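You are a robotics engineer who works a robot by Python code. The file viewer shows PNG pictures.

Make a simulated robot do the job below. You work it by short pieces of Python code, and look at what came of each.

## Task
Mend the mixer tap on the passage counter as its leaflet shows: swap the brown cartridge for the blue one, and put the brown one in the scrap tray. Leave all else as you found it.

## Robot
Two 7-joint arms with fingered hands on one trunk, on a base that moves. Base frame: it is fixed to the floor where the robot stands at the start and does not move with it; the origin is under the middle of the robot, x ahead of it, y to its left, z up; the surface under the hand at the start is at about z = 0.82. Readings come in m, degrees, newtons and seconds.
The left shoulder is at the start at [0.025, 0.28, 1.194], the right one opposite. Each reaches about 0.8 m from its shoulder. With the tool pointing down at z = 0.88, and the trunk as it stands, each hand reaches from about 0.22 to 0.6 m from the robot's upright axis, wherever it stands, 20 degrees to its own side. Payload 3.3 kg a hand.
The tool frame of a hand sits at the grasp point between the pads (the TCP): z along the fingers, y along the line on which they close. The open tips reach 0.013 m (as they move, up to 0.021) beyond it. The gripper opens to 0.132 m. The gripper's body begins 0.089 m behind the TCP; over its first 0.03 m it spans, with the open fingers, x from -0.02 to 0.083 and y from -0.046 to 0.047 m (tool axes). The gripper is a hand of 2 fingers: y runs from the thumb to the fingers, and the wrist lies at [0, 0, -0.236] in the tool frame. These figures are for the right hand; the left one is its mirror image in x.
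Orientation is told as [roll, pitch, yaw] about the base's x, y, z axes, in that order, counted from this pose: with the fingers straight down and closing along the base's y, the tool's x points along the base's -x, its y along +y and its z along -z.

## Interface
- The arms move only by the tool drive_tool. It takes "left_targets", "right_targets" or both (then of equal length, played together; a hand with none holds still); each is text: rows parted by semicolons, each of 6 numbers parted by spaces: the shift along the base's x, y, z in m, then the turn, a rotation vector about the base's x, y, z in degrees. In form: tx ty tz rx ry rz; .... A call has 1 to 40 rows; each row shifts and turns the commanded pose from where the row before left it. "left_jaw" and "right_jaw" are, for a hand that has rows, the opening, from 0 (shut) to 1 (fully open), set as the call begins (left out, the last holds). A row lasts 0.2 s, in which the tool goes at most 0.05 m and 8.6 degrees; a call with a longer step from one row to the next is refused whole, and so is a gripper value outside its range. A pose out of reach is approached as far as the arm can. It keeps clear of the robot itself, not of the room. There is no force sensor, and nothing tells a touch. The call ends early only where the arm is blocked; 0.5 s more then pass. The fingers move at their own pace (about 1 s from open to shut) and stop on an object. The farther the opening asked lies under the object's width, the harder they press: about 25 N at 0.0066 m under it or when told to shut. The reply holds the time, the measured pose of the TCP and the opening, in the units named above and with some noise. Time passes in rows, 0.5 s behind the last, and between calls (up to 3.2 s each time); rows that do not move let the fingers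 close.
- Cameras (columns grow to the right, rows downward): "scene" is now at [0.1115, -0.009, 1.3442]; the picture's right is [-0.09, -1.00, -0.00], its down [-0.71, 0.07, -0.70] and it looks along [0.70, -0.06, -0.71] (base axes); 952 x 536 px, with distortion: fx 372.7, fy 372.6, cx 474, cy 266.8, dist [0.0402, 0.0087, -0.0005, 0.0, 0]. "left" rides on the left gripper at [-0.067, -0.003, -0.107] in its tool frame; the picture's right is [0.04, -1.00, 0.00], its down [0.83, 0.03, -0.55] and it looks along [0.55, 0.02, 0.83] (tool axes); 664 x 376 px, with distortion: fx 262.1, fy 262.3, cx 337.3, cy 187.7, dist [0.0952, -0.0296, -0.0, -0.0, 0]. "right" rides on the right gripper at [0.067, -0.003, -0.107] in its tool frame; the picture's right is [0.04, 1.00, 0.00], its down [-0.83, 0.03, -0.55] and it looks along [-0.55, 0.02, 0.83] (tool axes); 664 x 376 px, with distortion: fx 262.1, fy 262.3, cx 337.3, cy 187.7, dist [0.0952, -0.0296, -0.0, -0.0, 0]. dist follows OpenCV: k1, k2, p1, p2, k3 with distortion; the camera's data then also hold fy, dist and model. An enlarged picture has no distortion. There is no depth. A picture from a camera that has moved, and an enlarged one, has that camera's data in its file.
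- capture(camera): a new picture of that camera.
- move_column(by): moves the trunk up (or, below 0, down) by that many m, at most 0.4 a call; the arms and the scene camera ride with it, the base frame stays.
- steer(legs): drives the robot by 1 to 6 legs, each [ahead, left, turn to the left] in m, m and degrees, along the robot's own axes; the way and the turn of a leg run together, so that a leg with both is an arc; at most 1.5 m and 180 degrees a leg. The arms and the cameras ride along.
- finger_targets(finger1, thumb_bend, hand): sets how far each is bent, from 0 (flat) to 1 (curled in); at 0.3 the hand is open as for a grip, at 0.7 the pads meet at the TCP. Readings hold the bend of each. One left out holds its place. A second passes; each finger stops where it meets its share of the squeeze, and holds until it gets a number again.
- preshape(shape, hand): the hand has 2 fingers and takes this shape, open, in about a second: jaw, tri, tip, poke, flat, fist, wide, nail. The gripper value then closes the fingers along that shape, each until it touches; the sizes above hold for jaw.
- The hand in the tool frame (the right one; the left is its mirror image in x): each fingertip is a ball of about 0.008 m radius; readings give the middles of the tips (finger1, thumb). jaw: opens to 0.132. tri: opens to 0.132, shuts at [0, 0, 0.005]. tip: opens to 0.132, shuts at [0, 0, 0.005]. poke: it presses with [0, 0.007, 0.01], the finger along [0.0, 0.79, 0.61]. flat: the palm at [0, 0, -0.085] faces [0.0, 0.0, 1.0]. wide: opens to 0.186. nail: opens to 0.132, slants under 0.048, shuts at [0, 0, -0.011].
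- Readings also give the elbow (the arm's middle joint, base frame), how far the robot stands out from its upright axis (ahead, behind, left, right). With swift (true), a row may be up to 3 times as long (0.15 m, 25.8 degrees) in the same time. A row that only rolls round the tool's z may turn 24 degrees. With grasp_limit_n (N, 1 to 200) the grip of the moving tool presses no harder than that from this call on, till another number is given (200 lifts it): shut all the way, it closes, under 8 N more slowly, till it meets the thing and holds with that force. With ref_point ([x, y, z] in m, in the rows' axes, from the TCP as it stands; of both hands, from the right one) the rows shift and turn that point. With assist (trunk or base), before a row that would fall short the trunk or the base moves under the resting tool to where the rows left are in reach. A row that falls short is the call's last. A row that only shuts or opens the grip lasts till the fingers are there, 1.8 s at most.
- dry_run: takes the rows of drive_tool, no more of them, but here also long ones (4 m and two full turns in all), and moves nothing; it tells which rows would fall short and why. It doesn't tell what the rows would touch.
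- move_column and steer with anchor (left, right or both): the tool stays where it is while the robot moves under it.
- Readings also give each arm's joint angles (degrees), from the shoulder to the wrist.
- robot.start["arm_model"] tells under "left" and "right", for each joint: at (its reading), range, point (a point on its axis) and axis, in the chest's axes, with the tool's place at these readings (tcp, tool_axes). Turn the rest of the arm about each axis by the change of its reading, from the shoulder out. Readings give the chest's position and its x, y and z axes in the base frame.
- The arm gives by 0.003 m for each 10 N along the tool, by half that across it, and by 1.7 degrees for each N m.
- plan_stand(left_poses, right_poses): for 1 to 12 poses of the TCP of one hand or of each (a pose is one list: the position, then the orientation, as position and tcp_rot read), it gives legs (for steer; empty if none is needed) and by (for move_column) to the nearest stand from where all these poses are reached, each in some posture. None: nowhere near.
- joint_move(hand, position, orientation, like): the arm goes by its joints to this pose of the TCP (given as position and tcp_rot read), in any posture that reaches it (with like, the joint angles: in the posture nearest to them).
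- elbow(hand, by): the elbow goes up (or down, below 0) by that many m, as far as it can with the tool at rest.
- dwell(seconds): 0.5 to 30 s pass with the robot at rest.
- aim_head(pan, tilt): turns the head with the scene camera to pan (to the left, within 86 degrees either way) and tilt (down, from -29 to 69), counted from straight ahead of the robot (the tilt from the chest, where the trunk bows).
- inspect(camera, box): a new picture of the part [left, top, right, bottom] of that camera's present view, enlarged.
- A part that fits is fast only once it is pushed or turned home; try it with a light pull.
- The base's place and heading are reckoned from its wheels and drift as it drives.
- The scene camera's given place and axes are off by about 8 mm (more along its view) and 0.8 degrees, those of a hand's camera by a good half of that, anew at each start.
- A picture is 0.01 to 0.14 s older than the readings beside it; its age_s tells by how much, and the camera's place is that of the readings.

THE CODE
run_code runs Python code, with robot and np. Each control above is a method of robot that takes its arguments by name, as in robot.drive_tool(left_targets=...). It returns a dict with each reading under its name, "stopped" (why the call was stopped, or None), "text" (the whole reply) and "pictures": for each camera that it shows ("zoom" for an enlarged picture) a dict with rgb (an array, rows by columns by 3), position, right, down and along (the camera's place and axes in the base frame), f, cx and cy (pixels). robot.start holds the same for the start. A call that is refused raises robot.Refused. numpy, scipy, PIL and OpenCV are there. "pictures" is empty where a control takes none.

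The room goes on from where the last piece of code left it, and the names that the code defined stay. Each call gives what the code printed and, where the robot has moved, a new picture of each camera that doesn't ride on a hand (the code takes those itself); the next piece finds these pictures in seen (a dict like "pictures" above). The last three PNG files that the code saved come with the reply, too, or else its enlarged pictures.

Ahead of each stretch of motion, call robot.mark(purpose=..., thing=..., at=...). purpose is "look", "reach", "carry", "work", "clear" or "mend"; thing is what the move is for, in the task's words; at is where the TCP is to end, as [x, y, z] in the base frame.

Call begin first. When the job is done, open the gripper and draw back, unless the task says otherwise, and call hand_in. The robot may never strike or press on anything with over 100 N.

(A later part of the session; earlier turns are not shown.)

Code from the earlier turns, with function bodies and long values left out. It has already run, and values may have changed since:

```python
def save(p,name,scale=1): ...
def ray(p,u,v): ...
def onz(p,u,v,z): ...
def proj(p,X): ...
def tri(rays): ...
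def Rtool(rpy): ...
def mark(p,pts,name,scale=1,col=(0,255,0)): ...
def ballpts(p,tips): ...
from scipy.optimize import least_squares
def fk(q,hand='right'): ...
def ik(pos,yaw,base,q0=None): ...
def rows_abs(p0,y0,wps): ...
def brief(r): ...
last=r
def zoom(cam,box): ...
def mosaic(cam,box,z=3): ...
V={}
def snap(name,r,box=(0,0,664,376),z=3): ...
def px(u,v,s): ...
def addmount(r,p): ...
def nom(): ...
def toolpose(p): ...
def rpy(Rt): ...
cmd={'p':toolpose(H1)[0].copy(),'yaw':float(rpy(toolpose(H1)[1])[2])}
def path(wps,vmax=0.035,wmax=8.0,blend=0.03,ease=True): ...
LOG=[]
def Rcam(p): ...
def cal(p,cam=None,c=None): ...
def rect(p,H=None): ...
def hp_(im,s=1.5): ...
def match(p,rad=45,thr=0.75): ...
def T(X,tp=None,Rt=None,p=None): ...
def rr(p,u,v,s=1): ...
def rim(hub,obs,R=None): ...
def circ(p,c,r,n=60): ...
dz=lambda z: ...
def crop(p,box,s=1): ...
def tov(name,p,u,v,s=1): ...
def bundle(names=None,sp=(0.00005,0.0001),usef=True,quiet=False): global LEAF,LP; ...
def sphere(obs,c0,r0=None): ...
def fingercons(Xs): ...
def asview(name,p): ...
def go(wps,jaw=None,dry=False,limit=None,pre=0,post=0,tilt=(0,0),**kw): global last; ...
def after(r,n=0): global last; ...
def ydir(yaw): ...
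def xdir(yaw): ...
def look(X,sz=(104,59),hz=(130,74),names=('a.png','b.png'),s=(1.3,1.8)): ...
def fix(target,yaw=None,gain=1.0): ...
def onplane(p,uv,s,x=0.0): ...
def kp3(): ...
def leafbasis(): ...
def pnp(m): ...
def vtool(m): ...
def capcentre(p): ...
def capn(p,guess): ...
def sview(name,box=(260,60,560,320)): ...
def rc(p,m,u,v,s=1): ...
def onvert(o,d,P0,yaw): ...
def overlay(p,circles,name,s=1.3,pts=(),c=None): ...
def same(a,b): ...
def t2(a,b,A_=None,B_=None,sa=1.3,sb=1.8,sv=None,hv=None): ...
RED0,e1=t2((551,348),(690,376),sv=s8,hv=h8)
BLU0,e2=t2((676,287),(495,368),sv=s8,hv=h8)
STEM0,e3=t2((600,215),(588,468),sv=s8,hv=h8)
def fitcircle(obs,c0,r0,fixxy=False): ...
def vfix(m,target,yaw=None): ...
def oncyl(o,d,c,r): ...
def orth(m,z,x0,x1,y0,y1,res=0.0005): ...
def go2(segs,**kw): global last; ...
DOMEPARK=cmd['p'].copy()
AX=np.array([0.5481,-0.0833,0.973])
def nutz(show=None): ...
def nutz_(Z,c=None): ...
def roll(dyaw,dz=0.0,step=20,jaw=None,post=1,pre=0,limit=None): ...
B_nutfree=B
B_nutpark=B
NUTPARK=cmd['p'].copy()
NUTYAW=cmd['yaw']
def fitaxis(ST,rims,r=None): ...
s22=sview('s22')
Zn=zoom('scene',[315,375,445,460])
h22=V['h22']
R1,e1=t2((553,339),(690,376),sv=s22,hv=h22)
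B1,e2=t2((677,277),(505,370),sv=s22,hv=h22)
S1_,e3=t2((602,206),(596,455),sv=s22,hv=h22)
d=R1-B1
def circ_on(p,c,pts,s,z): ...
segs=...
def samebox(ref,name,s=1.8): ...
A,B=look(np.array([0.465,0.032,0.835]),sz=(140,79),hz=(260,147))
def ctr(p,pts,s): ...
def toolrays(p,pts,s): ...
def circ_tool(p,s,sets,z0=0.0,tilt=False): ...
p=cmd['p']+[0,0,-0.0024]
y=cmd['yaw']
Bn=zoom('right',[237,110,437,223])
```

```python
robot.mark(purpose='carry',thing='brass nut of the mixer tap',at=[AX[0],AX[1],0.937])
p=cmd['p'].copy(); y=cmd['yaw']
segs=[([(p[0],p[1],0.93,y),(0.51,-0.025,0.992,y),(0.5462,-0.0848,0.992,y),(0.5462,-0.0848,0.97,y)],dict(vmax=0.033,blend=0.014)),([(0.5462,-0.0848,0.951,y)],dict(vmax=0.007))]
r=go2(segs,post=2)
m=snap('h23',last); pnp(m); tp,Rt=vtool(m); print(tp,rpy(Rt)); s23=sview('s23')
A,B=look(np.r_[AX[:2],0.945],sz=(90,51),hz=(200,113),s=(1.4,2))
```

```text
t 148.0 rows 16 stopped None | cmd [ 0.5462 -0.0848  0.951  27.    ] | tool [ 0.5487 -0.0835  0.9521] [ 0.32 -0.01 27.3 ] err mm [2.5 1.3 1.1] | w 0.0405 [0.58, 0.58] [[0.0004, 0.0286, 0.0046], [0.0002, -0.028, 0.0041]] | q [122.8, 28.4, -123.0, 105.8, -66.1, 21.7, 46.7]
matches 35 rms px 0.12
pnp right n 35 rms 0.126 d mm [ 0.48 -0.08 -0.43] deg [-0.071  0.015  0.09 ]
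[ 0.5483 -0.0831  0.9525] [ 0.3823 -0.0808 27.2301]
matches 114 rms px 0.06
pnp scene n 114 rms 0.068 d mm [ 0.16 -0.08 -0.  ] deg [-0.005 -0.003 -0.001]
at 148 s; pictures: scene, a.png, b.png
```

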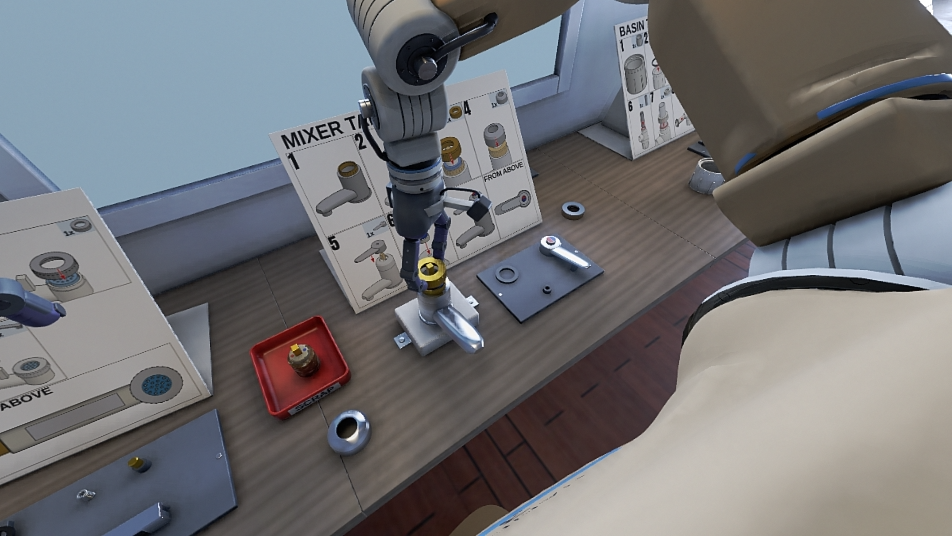

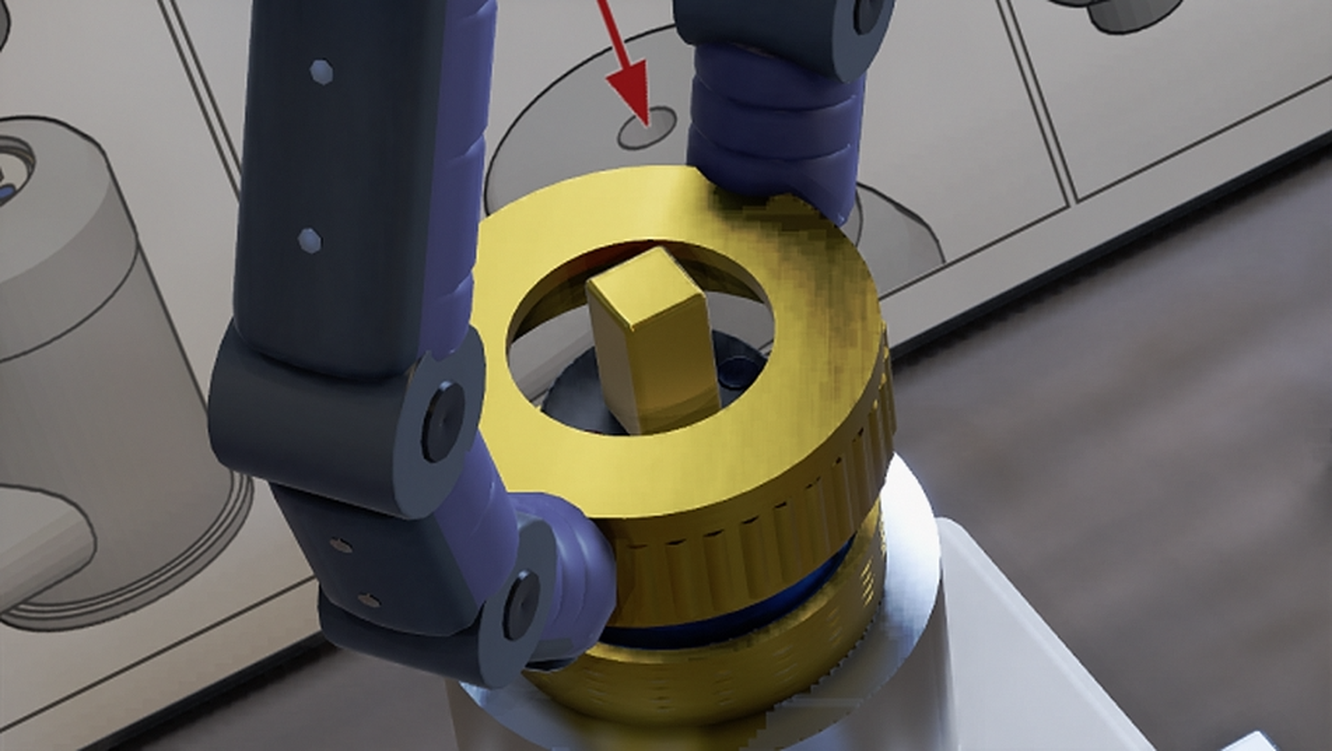

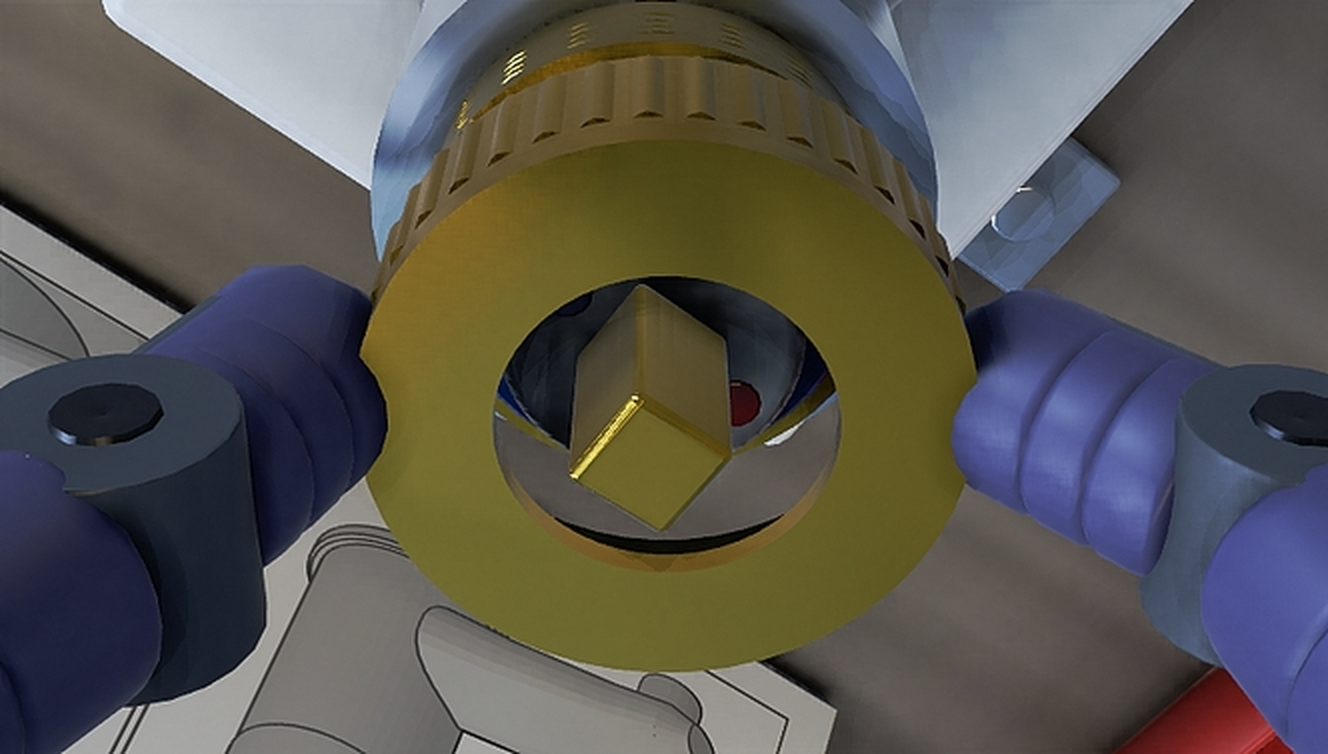

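```python
h23=V['h23']
def circ3(sets,c0):
    RS=[([rc(p,mv,*uv,s) for p,mv,s,pts in obs for uv in pts],r_,dz) for obs,r_,dz in sets]
    def f(x):
        n=np.array([x[3],x[4],1.]); n/=np.linalg.norm(n); out=[]
        for rays,r_,dz in RS:
            c=x[:3]+n*dz
            for o,d in rays: out.append(np.linalg.norm(o+d*((c-o)@n)/(d@n)-c)-r_)
        return np.array(out)*1000
    s_=least_squares(f,np.r_[c0,0,0],x_scale=0.001); return s_.x[:3],np.degrees(s_.x[3:]),np.round(s_.fun,2)
sets=[([(A,s23,1.4,[(505,345),(530,290),(590,250),(655,239),(730,260),(775,325),(750,385),(690,426),(620,436),(545,412)]),(B,h23,2,[(492,420),(520,345),(590,291),(667,276),(750,295),(815,355),(841,428),(815,503),(745,557),(665,572),(585,555),(520,500)])],0.0129,0),
      ([(A,s23,1.4,[(480,224),(560,181),(650,166),(868,275),(882,335),(850,415),(770,483),(690,512),(620,518)]),(B,h23,2,[(400,262),(470,193),(570,150),(665,139),(770,157),(870,208),(935,275),(940,545),(860,620),(760,661),(665,672),(560,655),(460,603),(395,530)])],0.0232,0)]
print(circ3(sets,np.r_[AX[:2],0.952]))
print(t2((647,289),(651,465),sa=1.4,sb=2,sv=s23,hv=h23))
```

```text
(array([ 0.5482, -0.0821,  0.9526]), array([-0.0868, -0.8781]), array([-0.04, -0.15,  0.1 ,  0.24,  0.13,  0.22, -0.03,  0.16,  0.07, -0.14,  0.17, -0.02, -0.08, -0.12, -0.15, -0.36,  0.07,  0.12,  0.12,  0.08,
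        0.17, -0.  , -0.42,  0.06,  0.08, -0.05,  0.26,  0.17,  0.33,  0.34,  0.1 ,  0.12,  0.16, -0.06, -0.2 , -0.36, -0.36, -0.27,  0.43,  0.28,
       -0.05, -0.14, -0.16, -0.14, -0.24]))
(array([ 0.548 , -0.0836,  0.9585]), [0.0001, 0.0001])
at 148 s; pictures: none, as the robot has not moved
```

```python
Cn,tl,_=circ3(sets,np.r_[AX[:2],0.952]); tp,Rt=vtool(h23); NUT_T=T(Cn,tp,Rt); NUT_N=Rt.T@np.array([np.radians(tl[0]),np.radians(tl[1]),1]); print(NUT_T)
p=cmd['p']+[0,-0.0013,-0.0075]; y=cmd['yaw']
r=go([(*p,y)],vmax=0.003,tilt=(-0.55,0),post=1)
m=snap('h24',last); pnp(m); tp,Rt=vtool(m); print(tp,rpy(Rt),'nut',tp+Rt@NUT_T,np.degrees((Rt@NUT_N)[:2]))
A,B=look(np.r_[AX[:2],0.94],sz=(90,51),hz=(200,113),s=(1.4,2))
```

```text
[-0.0004  0.001  -0.0002]
t 149.5 rows 5 stopped None | cmd [ 0.5462 -0.0861  0.9435 27.    ] | tool [ 0.5471 -0.084   0.9421] [ 0.01 -0.07 27.28] err mm [ 0.9  2.1 -1.4] | w 0.0405 [0.58, 0.58] [[0.0004, 0.0286, 0.0046], [0.0002, -0.028, 0.0041]] | q [121.7, 28.4, -123.2, 106.2, -65.6, 20.1, 46.9]
matches 37 rms px 0.11
pnp right n 37 rms 0.126 d mm [-0.57  1.1  -1.09] deg [-0.098 -0.02   0.028]
[ 0.5478 -0.0843  0.9437] [ 0.0175 -0.1709 27.2442] nut [ 0.5477 -0.0832  0.9439] [-0.3337 -0.595 ]
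at 149 s; pictures: scene, a.png, b.png
```

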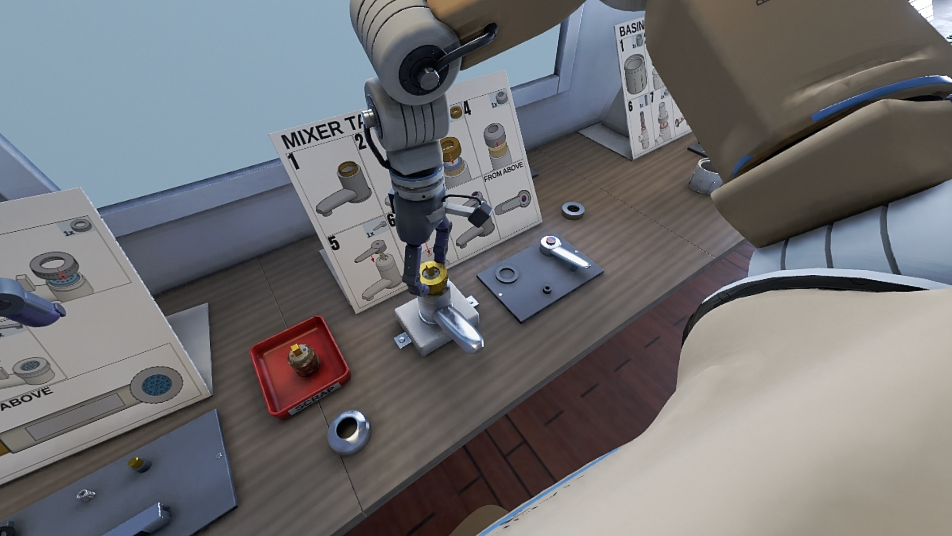

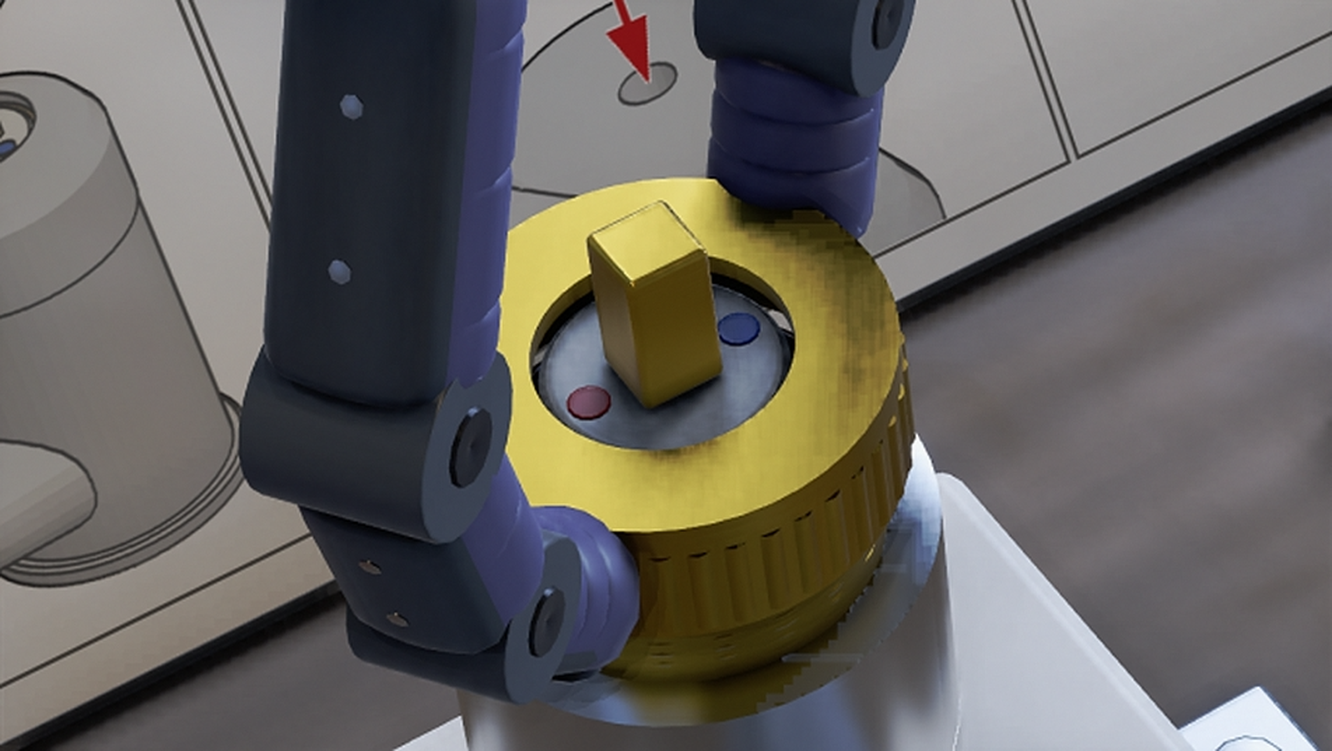

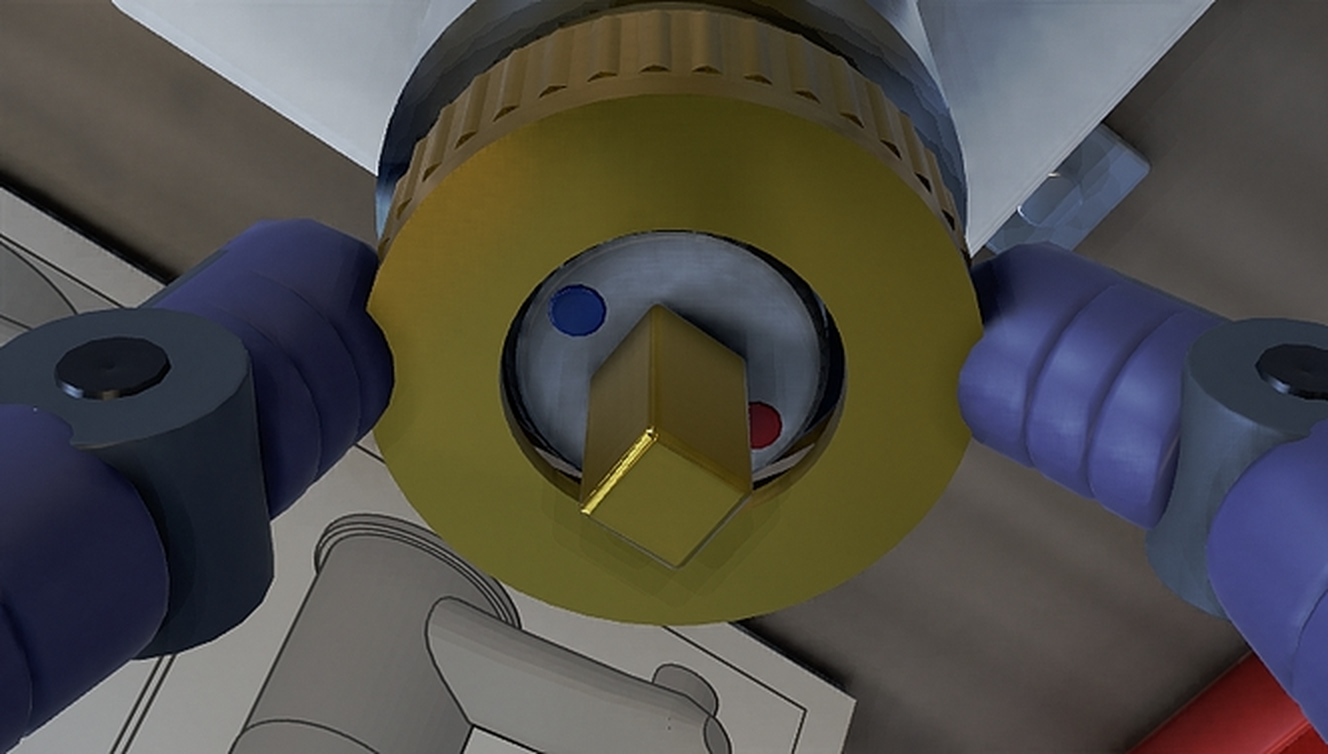

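```python
p=cmd['p']+[0.0003,-0.0001,-0.0075]; y=cmd['yaw']
r=go([(*p,y)],vmax=0.0025,post=1)
z,Z=nutz('a.png'); print(z)
m=snap('h25',last); pnp(m); tp,Rt=vtool(m); print(tp,rpy(Rt),'nut',tp+Rt@NUT_T,np.degrees((Rt@NUT_N)[:2]))
B=zoom('right',[237,110,437,223]); B['cam']='right'; save(B,'b.png',1.8)
```

```text
t 150.7 rows 6 stopped None | cmd [ 0.5465 -0.0862  0.936  27.    ] | tool [ 0.5472 -0.084   0.9366] [ 0.08 -0.12 27.38] err mm [0.7 2.2 0.6] | w 0.0406 [0.58, 0.58] [[0.0004, 0.0286, 0.0046], [0.0001, -0.0272, 0.0038]] | q [120.8, 28.6, -123.4, 106.1, -65.2, 19.2, 46.8]
(array([938.8 , 940.1 , 939.8 , 937.95, 938.05, 938.05, 937.9 , 937.95, 937.95]), array([-0.2, -2.3]), np.True_)
matches 35 rms px 0.09
pnp right n 35 rms 0.09200000000000001 d mm [-0.91  1.21 -0.76] deg [-0.058 -0.025  0.081]
[ 0.5483 -0.0845  0.938 ] [ 0.1036 -0.1805 27.2972] nut [ 0.5482 -0.0835  0.9381] [-0.3022 -0.6763]
at 151 s; pictures: scene, a.png, b.png
```

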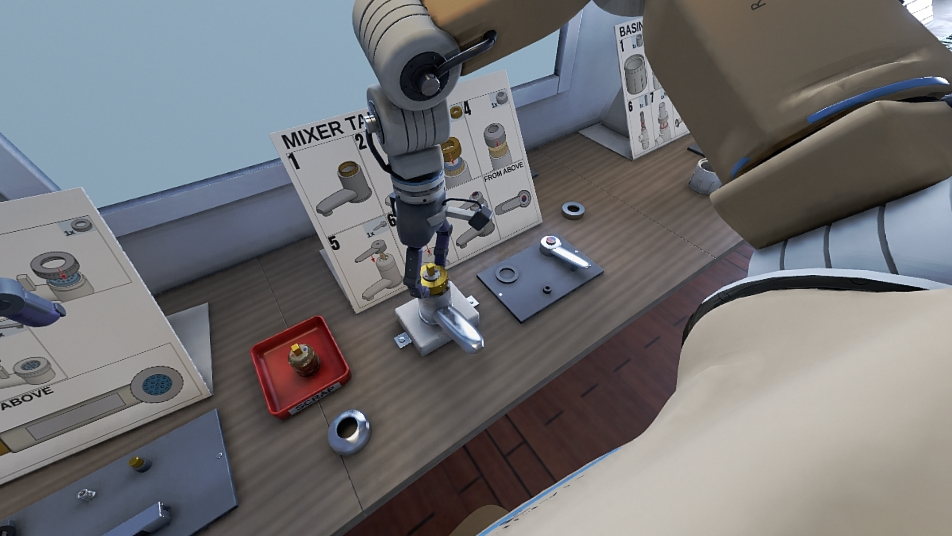

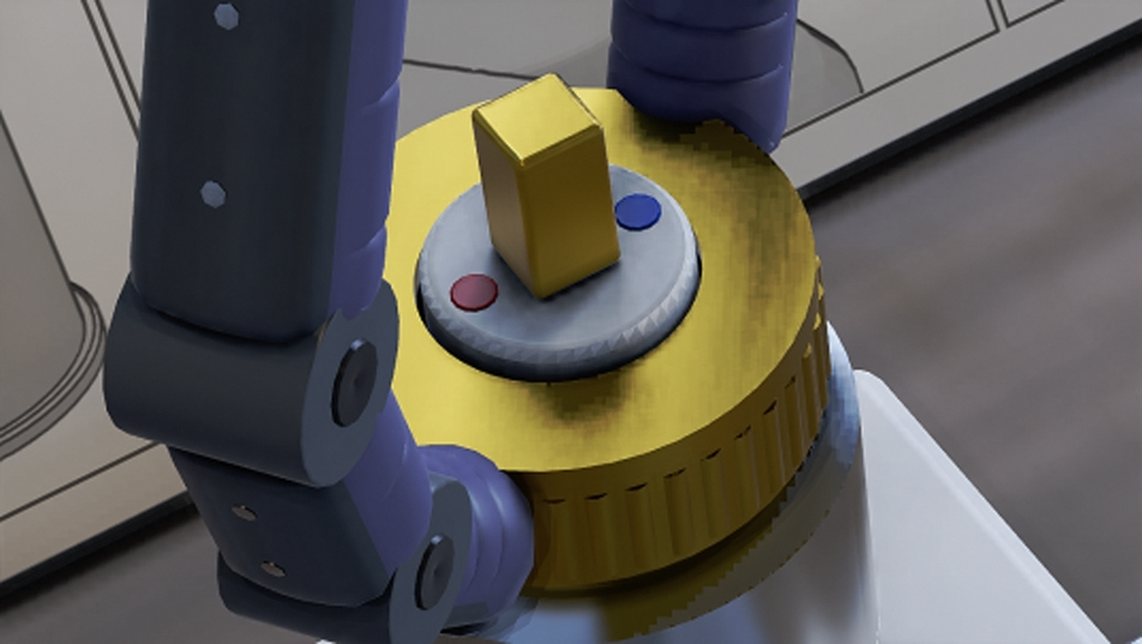

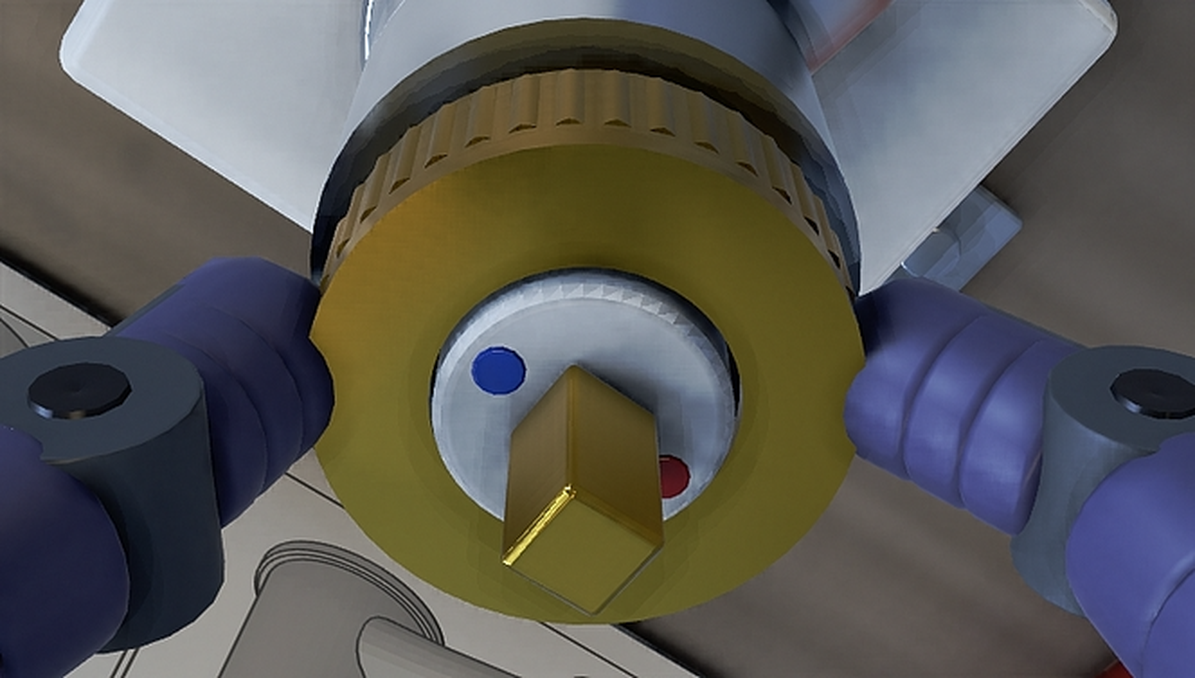

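```python
robot.mark(purpose='work',thing='brass nut of the mixer tap',at=[AX[0],AX[1],0.933])
p=cmd['p']+[-0.0004,0.001,-0.0007]
r=go([(*p,-92)],wmax=8.5,post=0); TIGHT=119
z,Z=nutz('a.png'); print(z)
B=zoom('right',[237,110,437,223]); B['cam']='right'; save(B,'b.png',1.8)
print(last['text'].split('right joints allow')[1][:60])
```

```text
t 154.3 rows 16 stopped None | cmd [  0.5461  -0.0852   0.9353 -92.    ] | tool [ 0.5466 -0.0825  0.9357] [ -0.47   0.2  -91.71] err mm [0.5 2.7 0.4] | w 0.0409 [0.58, 0.58] [[0.0004, 0.0286, 0.0046], [0.0002, -0.0273, 0.0043]] | q [115.4, 30.6, -114.5, 104.4, -73.3, 17.1, 163.4]
(array([938.  , 937.85, 937.9 , 937.7 , 937.65, 937.5 , 937.45, 937.35, 941.1 ]), array([-7.3,  0.1]), np.True_)
 a turn about the tool's z of: [10.0, -340.0]
trunk travel l
at 154 s; pictures: scene, a.png, b.png
```

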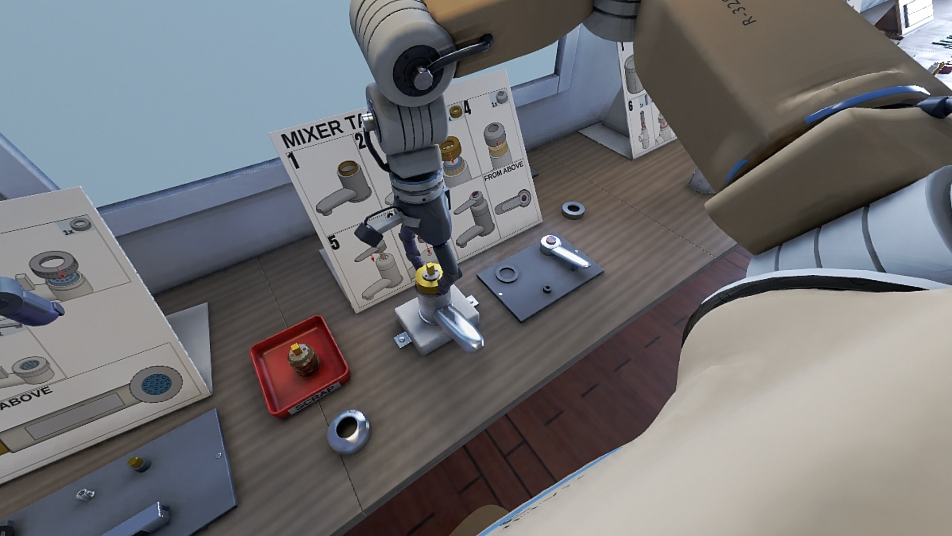

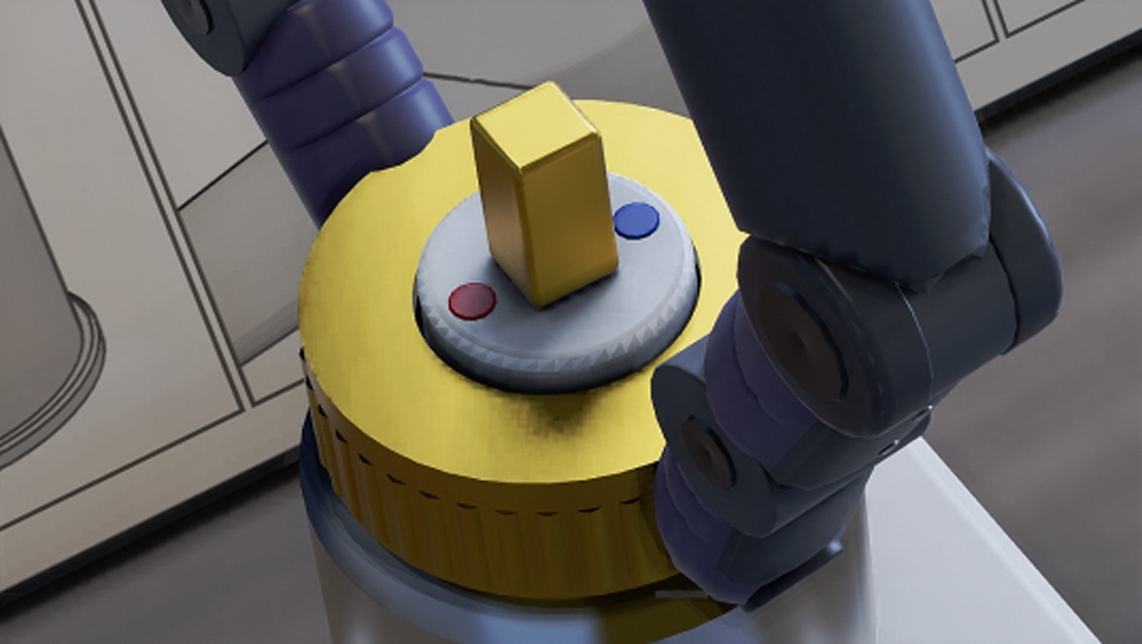

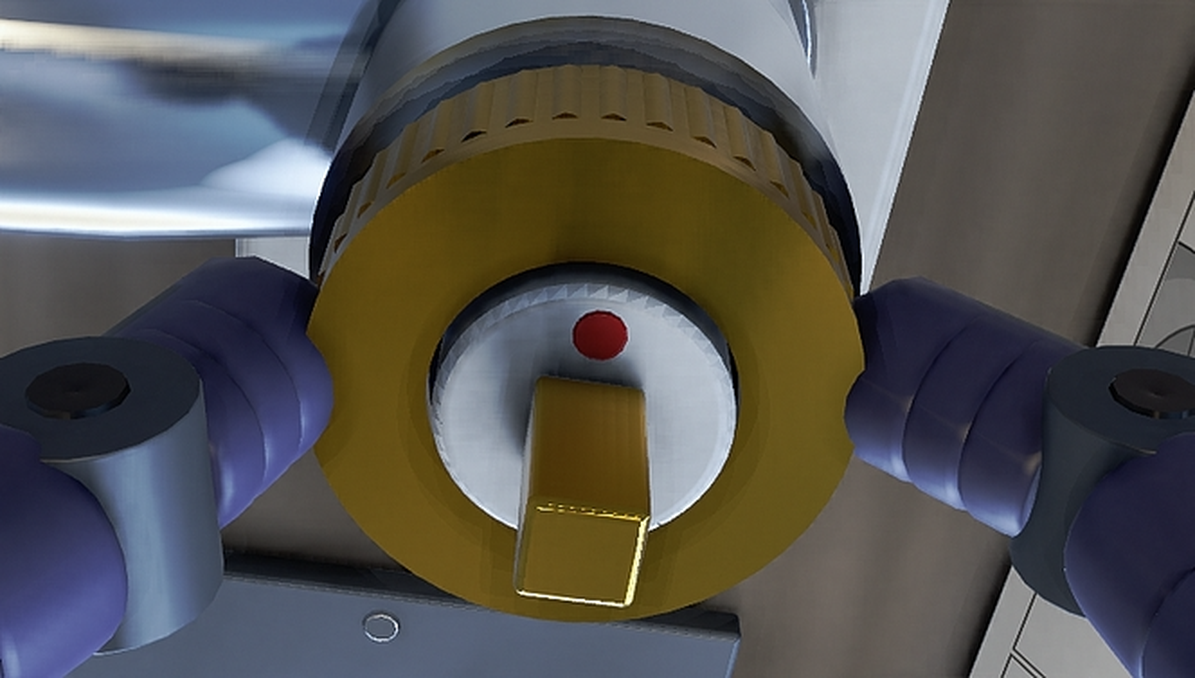

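```python
for l in LOG[-40:]:
    print(l[0], np.round(l[1],4), np.round(l[2],4), np.round(l[3],1), l[4], l[5])
print(nutz('a.png')[0])
```

```text
66.1 [  0.547   -0.0841   0.9332 235.    ] [ 0.5484 -0.0818  0.9326] [   0.    -0.2 -124.8] 0.0407 [[0.0001, 0.0282, 0.0049], [0.0, -0.0281, 0.0039]]
66.9 [  0.547   -0.0841   0.9357 235.    ] [ 0.5474 -0.0839  0.9341] [   0.1   -0.1 -125. ] 0.0407 [[0.0001, 0.0282, 0.0049], [0.0, -0.0281, 0.0039]]
71.7 [  0.547   -0.0841   0.9328 -88.    ] [ 0.5493 -0.0831  0.9329] [ -0.1  -0.2 -88. ] 0.0604 [[0.0003, 0.038, 0.0046], [0.0, -0.0388, 0.0051]]
73.7 [  0.547   -0.0841   0.9328 -88.    ] [ 0.5481 -0.0824  0.9334] [ -0.1  -0.2 -87.9] 0.0411 [[-0.0006, 0.0273, 0.0049], [-0.0001, -0.0294, 0.0047]]
75.7 [ 0.547  -0.0841  0.9353 32.    ] [ 0.5487 -0.0836  0.9337] [-0.1 -0.2 32.3] 0.0408 [[-0.0006, 0.0273, 0.0049], [0.0003, -0.0279, 0.0041]]
77.9 [  0.547   -0.0841   0.9361 172.    ] [ 0.5495 -0.0827  0.9341] [  0.2  -0.2 172.3] 0.0408 [[-0.0006, 0.0273, 0.0049], [0.0003, -0.0279, 0.0041]]
79.4 [  0.547   -0.0841   0.9366 238.    ] [ 0.5489 -0.0825  0.9346] [  -0.    -0.3 -121.7] 0.0405 [[-0.0006, 0.0273, 0.0049], [0.0003, -0.0279, 0.0041]]
84.1 [  0.547   -0.0841   0.9342 -88.    ] [ 0.5486 -0.0842  0.935 ] [  0.2  -0.1 -88. ] 0.0606 [[-0.0002, 0.0384, 0.005], [0.0, -0.0389, 0.0044]]
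85.8 [  0.547   -0.0841   0.9342 -88.    ] [ 0.5476 -0.0843  0.9351] [  0.3  -0.4 -87.7] 0.0406 [[0.0003, 0.0281, 0.0044], [0.0006, -0.0282, 0.0039]]
87.8 [ 0.547  -0.0841  0.9369 12.    ] [ 0.5487 -0.0835  0.9359] [ 0.1 -0.1 12.6] 0.0407 [[0.0003, 0.0281, 0.0044], [0.0006, -0.0282, 0.0039]]
90.1 [  0.547   -0.0841   0.9379 177.    ] [ 0.548  -0.083   0.9355] [  0.3  -0.3 177.3] 0.0407 [[0.0003, 0.0281, 0.0044], [0.0006, -0.0282, 0.0039]]
91.5 [  0.547   -0.0841   0.9382 238.    ] [ 0.5484 -0.0838  0.9351] [   0.1   -0.1 -121.6] 0.0406 [[0.0003, 0.0281, 0.0044], [0.0006, -0.0282, 0.0039]]
96.3 [  0.547   -0.0841   0.9356 -88.    ] [ 0.548  -0.0839  0.9357] [  0.1  -0.2 -87.9] 0.0609 [[0.0004, 0.0382, 0.0053], [-0.0001, -0.0393, 0.0056]]
98.1 [  0.547   -0.0841   0.9356 -88.    ] [ 0.5477 -0.0836  0.9351] [ -0.   -0.1 -87.7] 0.0408 [[-0.0002, 0.0279, 0.0056], [0.0006, -0.0277, 0.004]]
100.2 [ 0.547  -0.0841  0.9384 27.    ] [ 0.5486 -0.0832  0.9392] [ 0.2 -0.  27.6] 0.0408 [[-0.0002, 0.0279, 0.0056], [0.0006, -0.0277, 0.004]]
103.8 [ 0.463   0.032   0.8382 27.    ] [0.4647 0.0345 0.8389] [ 0.3  0.1 27.3] 0.0408 [[-0.0002, 0.0279, 0.0056], [0.0006, -0.0277, 0.004]]
105.3 [ 0.463   0.032   0.8392 27.    ] [0.465  0.0335 0.8399] [ 0.2 -0.  27.2] 0.0607 [[-0.0005, 0.0376, 0.0046], [-0.0001, -0.0395, 0.0044]]
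108.3 [ 0.547  -0.0841  0.972  -8.    ] [ 0.5502 -0.084   0.9708] [ 0.  -0.1 -7.7] 0.0607 [[-0.0005, 0.0376, 0.0046], [-0.0001, -0.0395, 0.0044]]
109.9 [ 0.545  -0.0827  0.9573 -8.    ] [ 0.5473 -0.0807  0.9577] [ 0.1 -0.1 -7.7] 0.0219 [[-0.0004, 0.0197, 0.006], [-0.0007, -0.0213, 0.0046]]
111.3 [ 0.5455 -0.0841  0.9565 -8.    ] [ 0.5498 -0.0831  0.9555] [ 0.1 -0.1 -7.7] 0.0054 [[-0.0002, 0.0105, 0.0046], [-0.0001, -0.0092, 0.0036]]
112.4 [ 0.5455 -0.0841  0.9625 -8.    ] [ 0.5465 -0.083   0.9621] [ 0.1 -0.1 -7.7] 0.0054 [[-0.0002, 0.0105, 0.0046], [-0.0001, -0.0092, 0.0036]]
114.1 [ 0.5455 -0.0841  1.022  -8.    ] [ 0.5468 -0.0827  1.0222] [ 0.1 -0.2 -7.7] 0.0054 [[-0.0002, 0.0105, 0.0046], [-0.0001, -0.0092, 0.0036]]
118.1 [ 0.615  0.112  0.895 -8.   ] [0.616  0.1114 0.8933] [ 0.2 -0.1 -7.7] 0.0054 [[-0.0002, 0.0105, 0.0046], [-0.0001, -0.0092, 0.0036]]
118.7 [ 0.615   0.112   0.8935 -8.    ] [0.6165 0.1134 0.8935] [ 0.2 -0.1 -7.6] 0.0054 [[-0.0002, 0.0105, 0.0046], [-0.0001, -0.0092, 0.0036]]
120.0 [ 0.615   0.112   0.8935 -8.    ] [0.6162 0.1135 0.8932] [ 0.2 -0.  -7.6] 0.0328 [[-0.0005, 0.0239, 0.005], [0.0, -0.0251, 0.0058]]
125.2 [  0.5362  -0.2378   0.922  123.    ] [ 0.5375 -0.2375  0.9213] [  0.3  -0.4 123.1] 0.033 [[-0.0005, 0.0239, 0.005], [0.0, -0.0251, 0.0058]]
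126.7 [  0.5355  -0.2384   0.9002 122.3   ] [ 0.5376 -0.2367  0.9002] [  0.2  -0.1 122.6] 0.0231 [[-0.0003, 0.0191, 0.0051], [0.0005, -0.0201, 0.0037]]
128.1 [  0.5353  -0.2398   0.8992 122.3   ] [ 0.5363 -0.2362  0.8977] [  0.3  -0.2 122.6] 0.0064 [[0.0003, 0.009, 0.0053], [0.0003, -0.0095, 0.0032]]
132.8 [ 0.546  -0.0845  1.001  -8.2   ] [ 0.5473 -0.082   1.0008] [ 0.4  0.  -8. ] 0.0063 [[0.0003, 0.009, 0.0053], [0.0003, -0.0095, 0.0032]]
134.2 [ 0.5473 -0.0854  0.9925 -8.3   ] [ 0.55   -0.0829  0.9937] [ 2.5  0.5 -7.9] 0.0063 [[0.0003, 0.009, 0.0053], [0.0003, -0.0095, 0.0032]]
135.5 [ 0.5477 -0.0849  0.9825 -8.3   ] [ 0.5497 -0.0827  0.9834] [ 2.5  0.5 -7.9] 0.0063 [[0.0003, 0.009, 0.0053], [0.0003, -0.0095, 0.0032]]
137.4 [ 0.5479 -0.0856  0.9505 -8.3   ] [ 0.55   -0.0828  0.9548] [ 2.4  0.5 -7.9] 0.0066 [[-0.001, 0.0084, 0.0037], [0.0003, -0.0095, 0.0032]]
138.5 [ 0.5479 -0.0856  0.9535 -8.3   ] [ 0.55   -0.0822  0.9542] [ 2.4  0.5 -7.8] 0.0597 [[0.0, 0.0384, 0.0046], [-0.0002, -0.0381, 0.0045]]
139.9 [ 0.5479 -0.0856  0.988  -8.3   ] [ 0.5509 -0.0835  0.9896] [ 0.3 -0.8 -7.9] 0.0602 [[0.0, 0.0384, 0.0046], [-0.0003, -0.0383, 0.0041]]
143.3 [ 0.463   0.032   0.8382 27.    ] [0.4648 0.0347 0.8377] [ 0.3  0.1 27.3] 0.0602 [[0.0, 0.0384, 0.0046], [-0.0003, -0.0383, 0.0041]]
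144.7 [ 0.463   0.032   0.8358 27.    ] [0.4649 0.034  0.8367] [ 0.3  0.  27.3] 0.0406 [[0.0004, 0.0286, 0.0046], [0.0002, -0.028, 0.0041]]
148.0 [ 0.5462 -0.0848  0.951  27.    ] [ 0.5487 -0.0835  0.9521] [ 0.3 -0.  27.3] 0.0405 [[0.0004, 0.0286, 0.0046], [0.0002, -0.028, 0.0041]]
149.5 [ 0.5462 -0.0861  0.9435 27.    ] [ 0.5471 -0.084   0.9421] [ 0.  -0.1 27.3] 0.0405 [[0.0004, 0.0286, 0.0046], [0.0002, -0.028, 0.0041]]
150.7 [ 0.5465 -0.0862  0.936  27.    ] [ 0.5472 -0.084   0.9366] [ 0.1 -0.1 27.4] 0.0406 [[0.0004, 0.0286, 0.0046], [0.0001, -0.0272, 0.0038]]
154.3 [  0.5461  -0.0852   0.9353 -92.    ] [ 0.5466 -0.0825  0.9357] [ -0.5   0.2 -91.7] 0.0409 [[0.0004, 0.0286, 0.0046], [0.0002, -0.0273, 0.0043]]
(array([938.05, 937.95, 937.95, 937.75, 937.65, 937.55, 937.5 , 937.4 , 941.05]), array([-7.3,  0.2]), np.True_)
at 154 s; pictures: a.png
```

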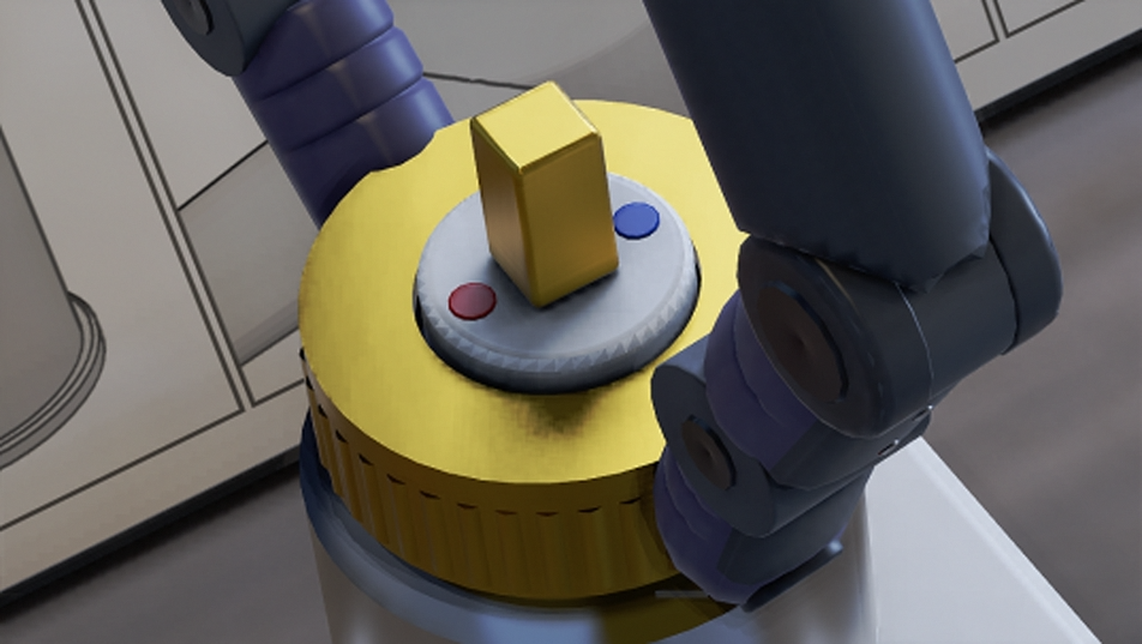

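```python
robot.mark(purpose='work', thing='brass nut', at=[0.548,-0.083,0.934])
r=roll(330,dz=0.0,step=23,jaw=0.46,pre=2,post=0)
r=go([(0.547,-0.0841,0.9352,cmd['yaw'])],jaw=0.0,limit=25,post=3)
r=roll(-330,dz=-0.0014,step=20,post=1); TIGHT+=330
print(TIGHT, nutz('a.png')[0])
```

```text
t 158.9 rows 18 stopped None | cmd [  0.5461  -0.0852   0.9353 238.    ] | tool [ 0.5491 -0.0844  0.9348] [  -0.09    0.1  -121.46] err mm [ 3.   0.8 -0.5] | w 0.0613 [0.52, 0.51] [[0.0, 0.0377, 0.0057], [-0.0004, -0.0388, 0.0044]] | q [124.4, 26.2, -129.9, 106.6, -58.8, 21.3, -162.7]
t 160.2 rows 4 stopped None | cmd [  0.547   -0.0841   0.9352 238.    ] | tool [ 0.5486 -0.0831  0.9358] [  -0.28    0.19 -121.76] err mm [1.6 1.  0.6] | w 0.0426 [0.58, 0.56] [[0.0005, 0.0268, 0.0049], [0.0, -0.0298, 0.004]] | q [124.1, 26.0, -129.8, 106.2, -58.8, 21.4, -162.5]
t 164.2 rows 19 stopped None | cmd [  0.547   -0.0841   0.9338 -92.    ] | tool [ 0.5486 -0.0825  0.9338] [ -0.14   0.15 -91.79] err mm [ 1.6  1.6 -0. ] | w 0.0419 [0.58, 0.57] [[-0.0003, 0.0285, 0.0047], [0.0001, -0.0289, 0.0043]] | q [114.4, 30.6, -113.8, 104.3, -73.7, 16.1, 163.6]
449 (array([936.6 , 936.5 , 936.4 , 936.4 , 936.15, 936.2 , 936.  , 936.15, 943.5 ]), array([-5.1, -0.6]), np.True_)
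at 164 s; pictures: scene, a.png
```

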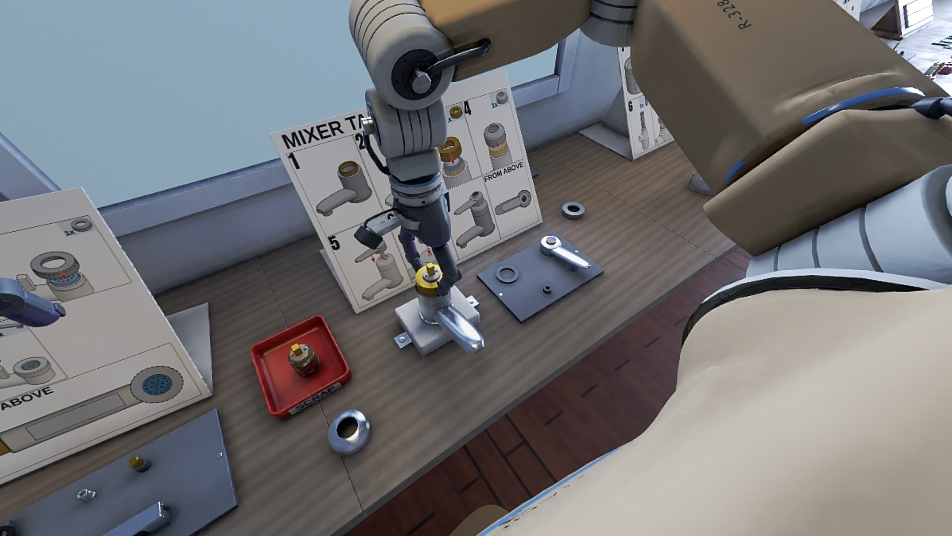

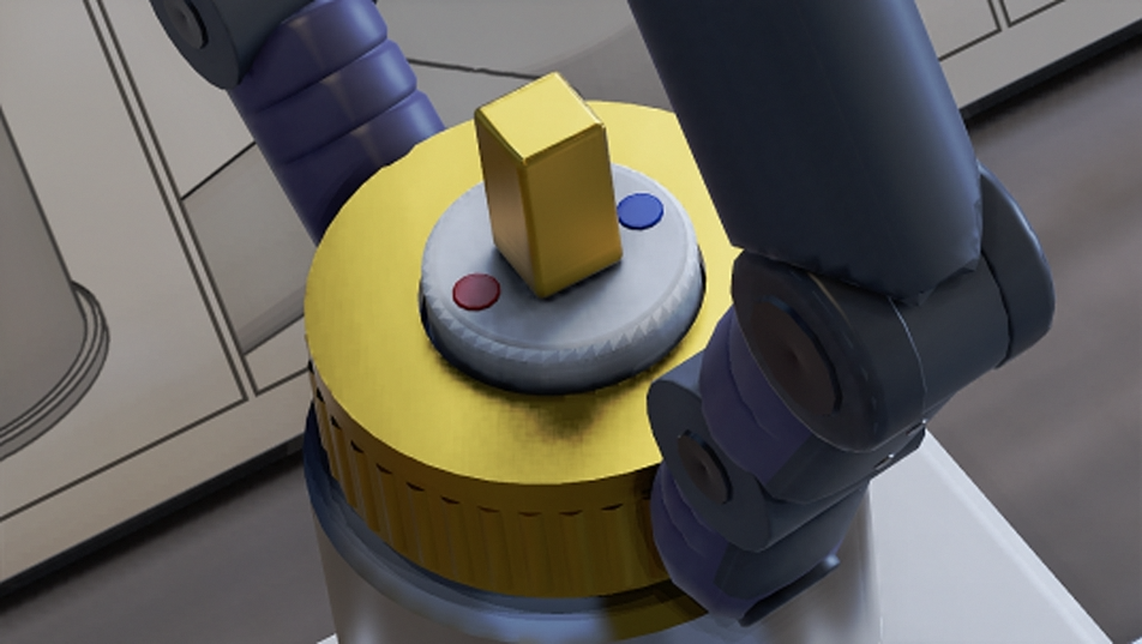

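```python
r=roll(330,dz=0.0,step=23,jaw=0.46,pre=2,post=0)
r=go([(0.547,-0.0841,0.9338,cmd['yaw'])],jaw=0.0,limit=25,post=3)
r=roll(-330,dz=-0.0014,step=20,post=1); TIGHT+=330
print(TIGHT, nutz('a.png')[0])
```

```text
t 169.0 rows 18 stopped None | cmd [  0.547   -0.0841   0.9338 238.    ] | tool [ 0.5484 -0.0826  0.9346] [  -0.3     0.05 -121.67] err mm [1.4 1.5 0.8] | w 0.0612 [0.52, 0.5] [[0.0005, 0.0384, 0.0047], [-0.0003, -0.0392, 0.0036]] | q [123.7, 26.2, -129.0, 106.0, -59.7, 21.3, -162.8]
t 171.2 rows 4 stopped None | cmd [  0.547   -0.0841   0.9338 238.    ] | tool [ 0.5503 -0.0833  0.9337] [  -0.24   -0.01 -121.95] err mm [ 3.3  0.8 -0.1] | w 0.0414 [0.58, 0.57] [[0.0001, 0.0283, 0.004], [-0.0002, -0.0284, 0.0041]] | q [123.6, 26.1, -128.9, 106.0, -59.8, 21.3, -162.5]
t 175.2 rows 19 stopped None | cmd [  0.547   -0.0841   0.9324 -92.    ] | tool [ 0.5492 -0.0826  0.932 ] [ -0.35   0.17 -92.08] err mm [ 2.2  1.5 -0.4] | w 0.0408 [0.58, 0.57] [[-0.0003, 0.0272, 0.0047], [-0.0002, -0.0284, 0.0041]] | q [115.5, 30.0, -116.0, 104.3, -71.7, 16.8, 164.2]
779 (array([935.75, 935.55, 935.45, 935.25, 935.05, 934.9 , 934.85, 934.9 , 942.55]), array([-6.3, -1.3]), np.True_)
at 175 s; pictures: scene, a.png
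```

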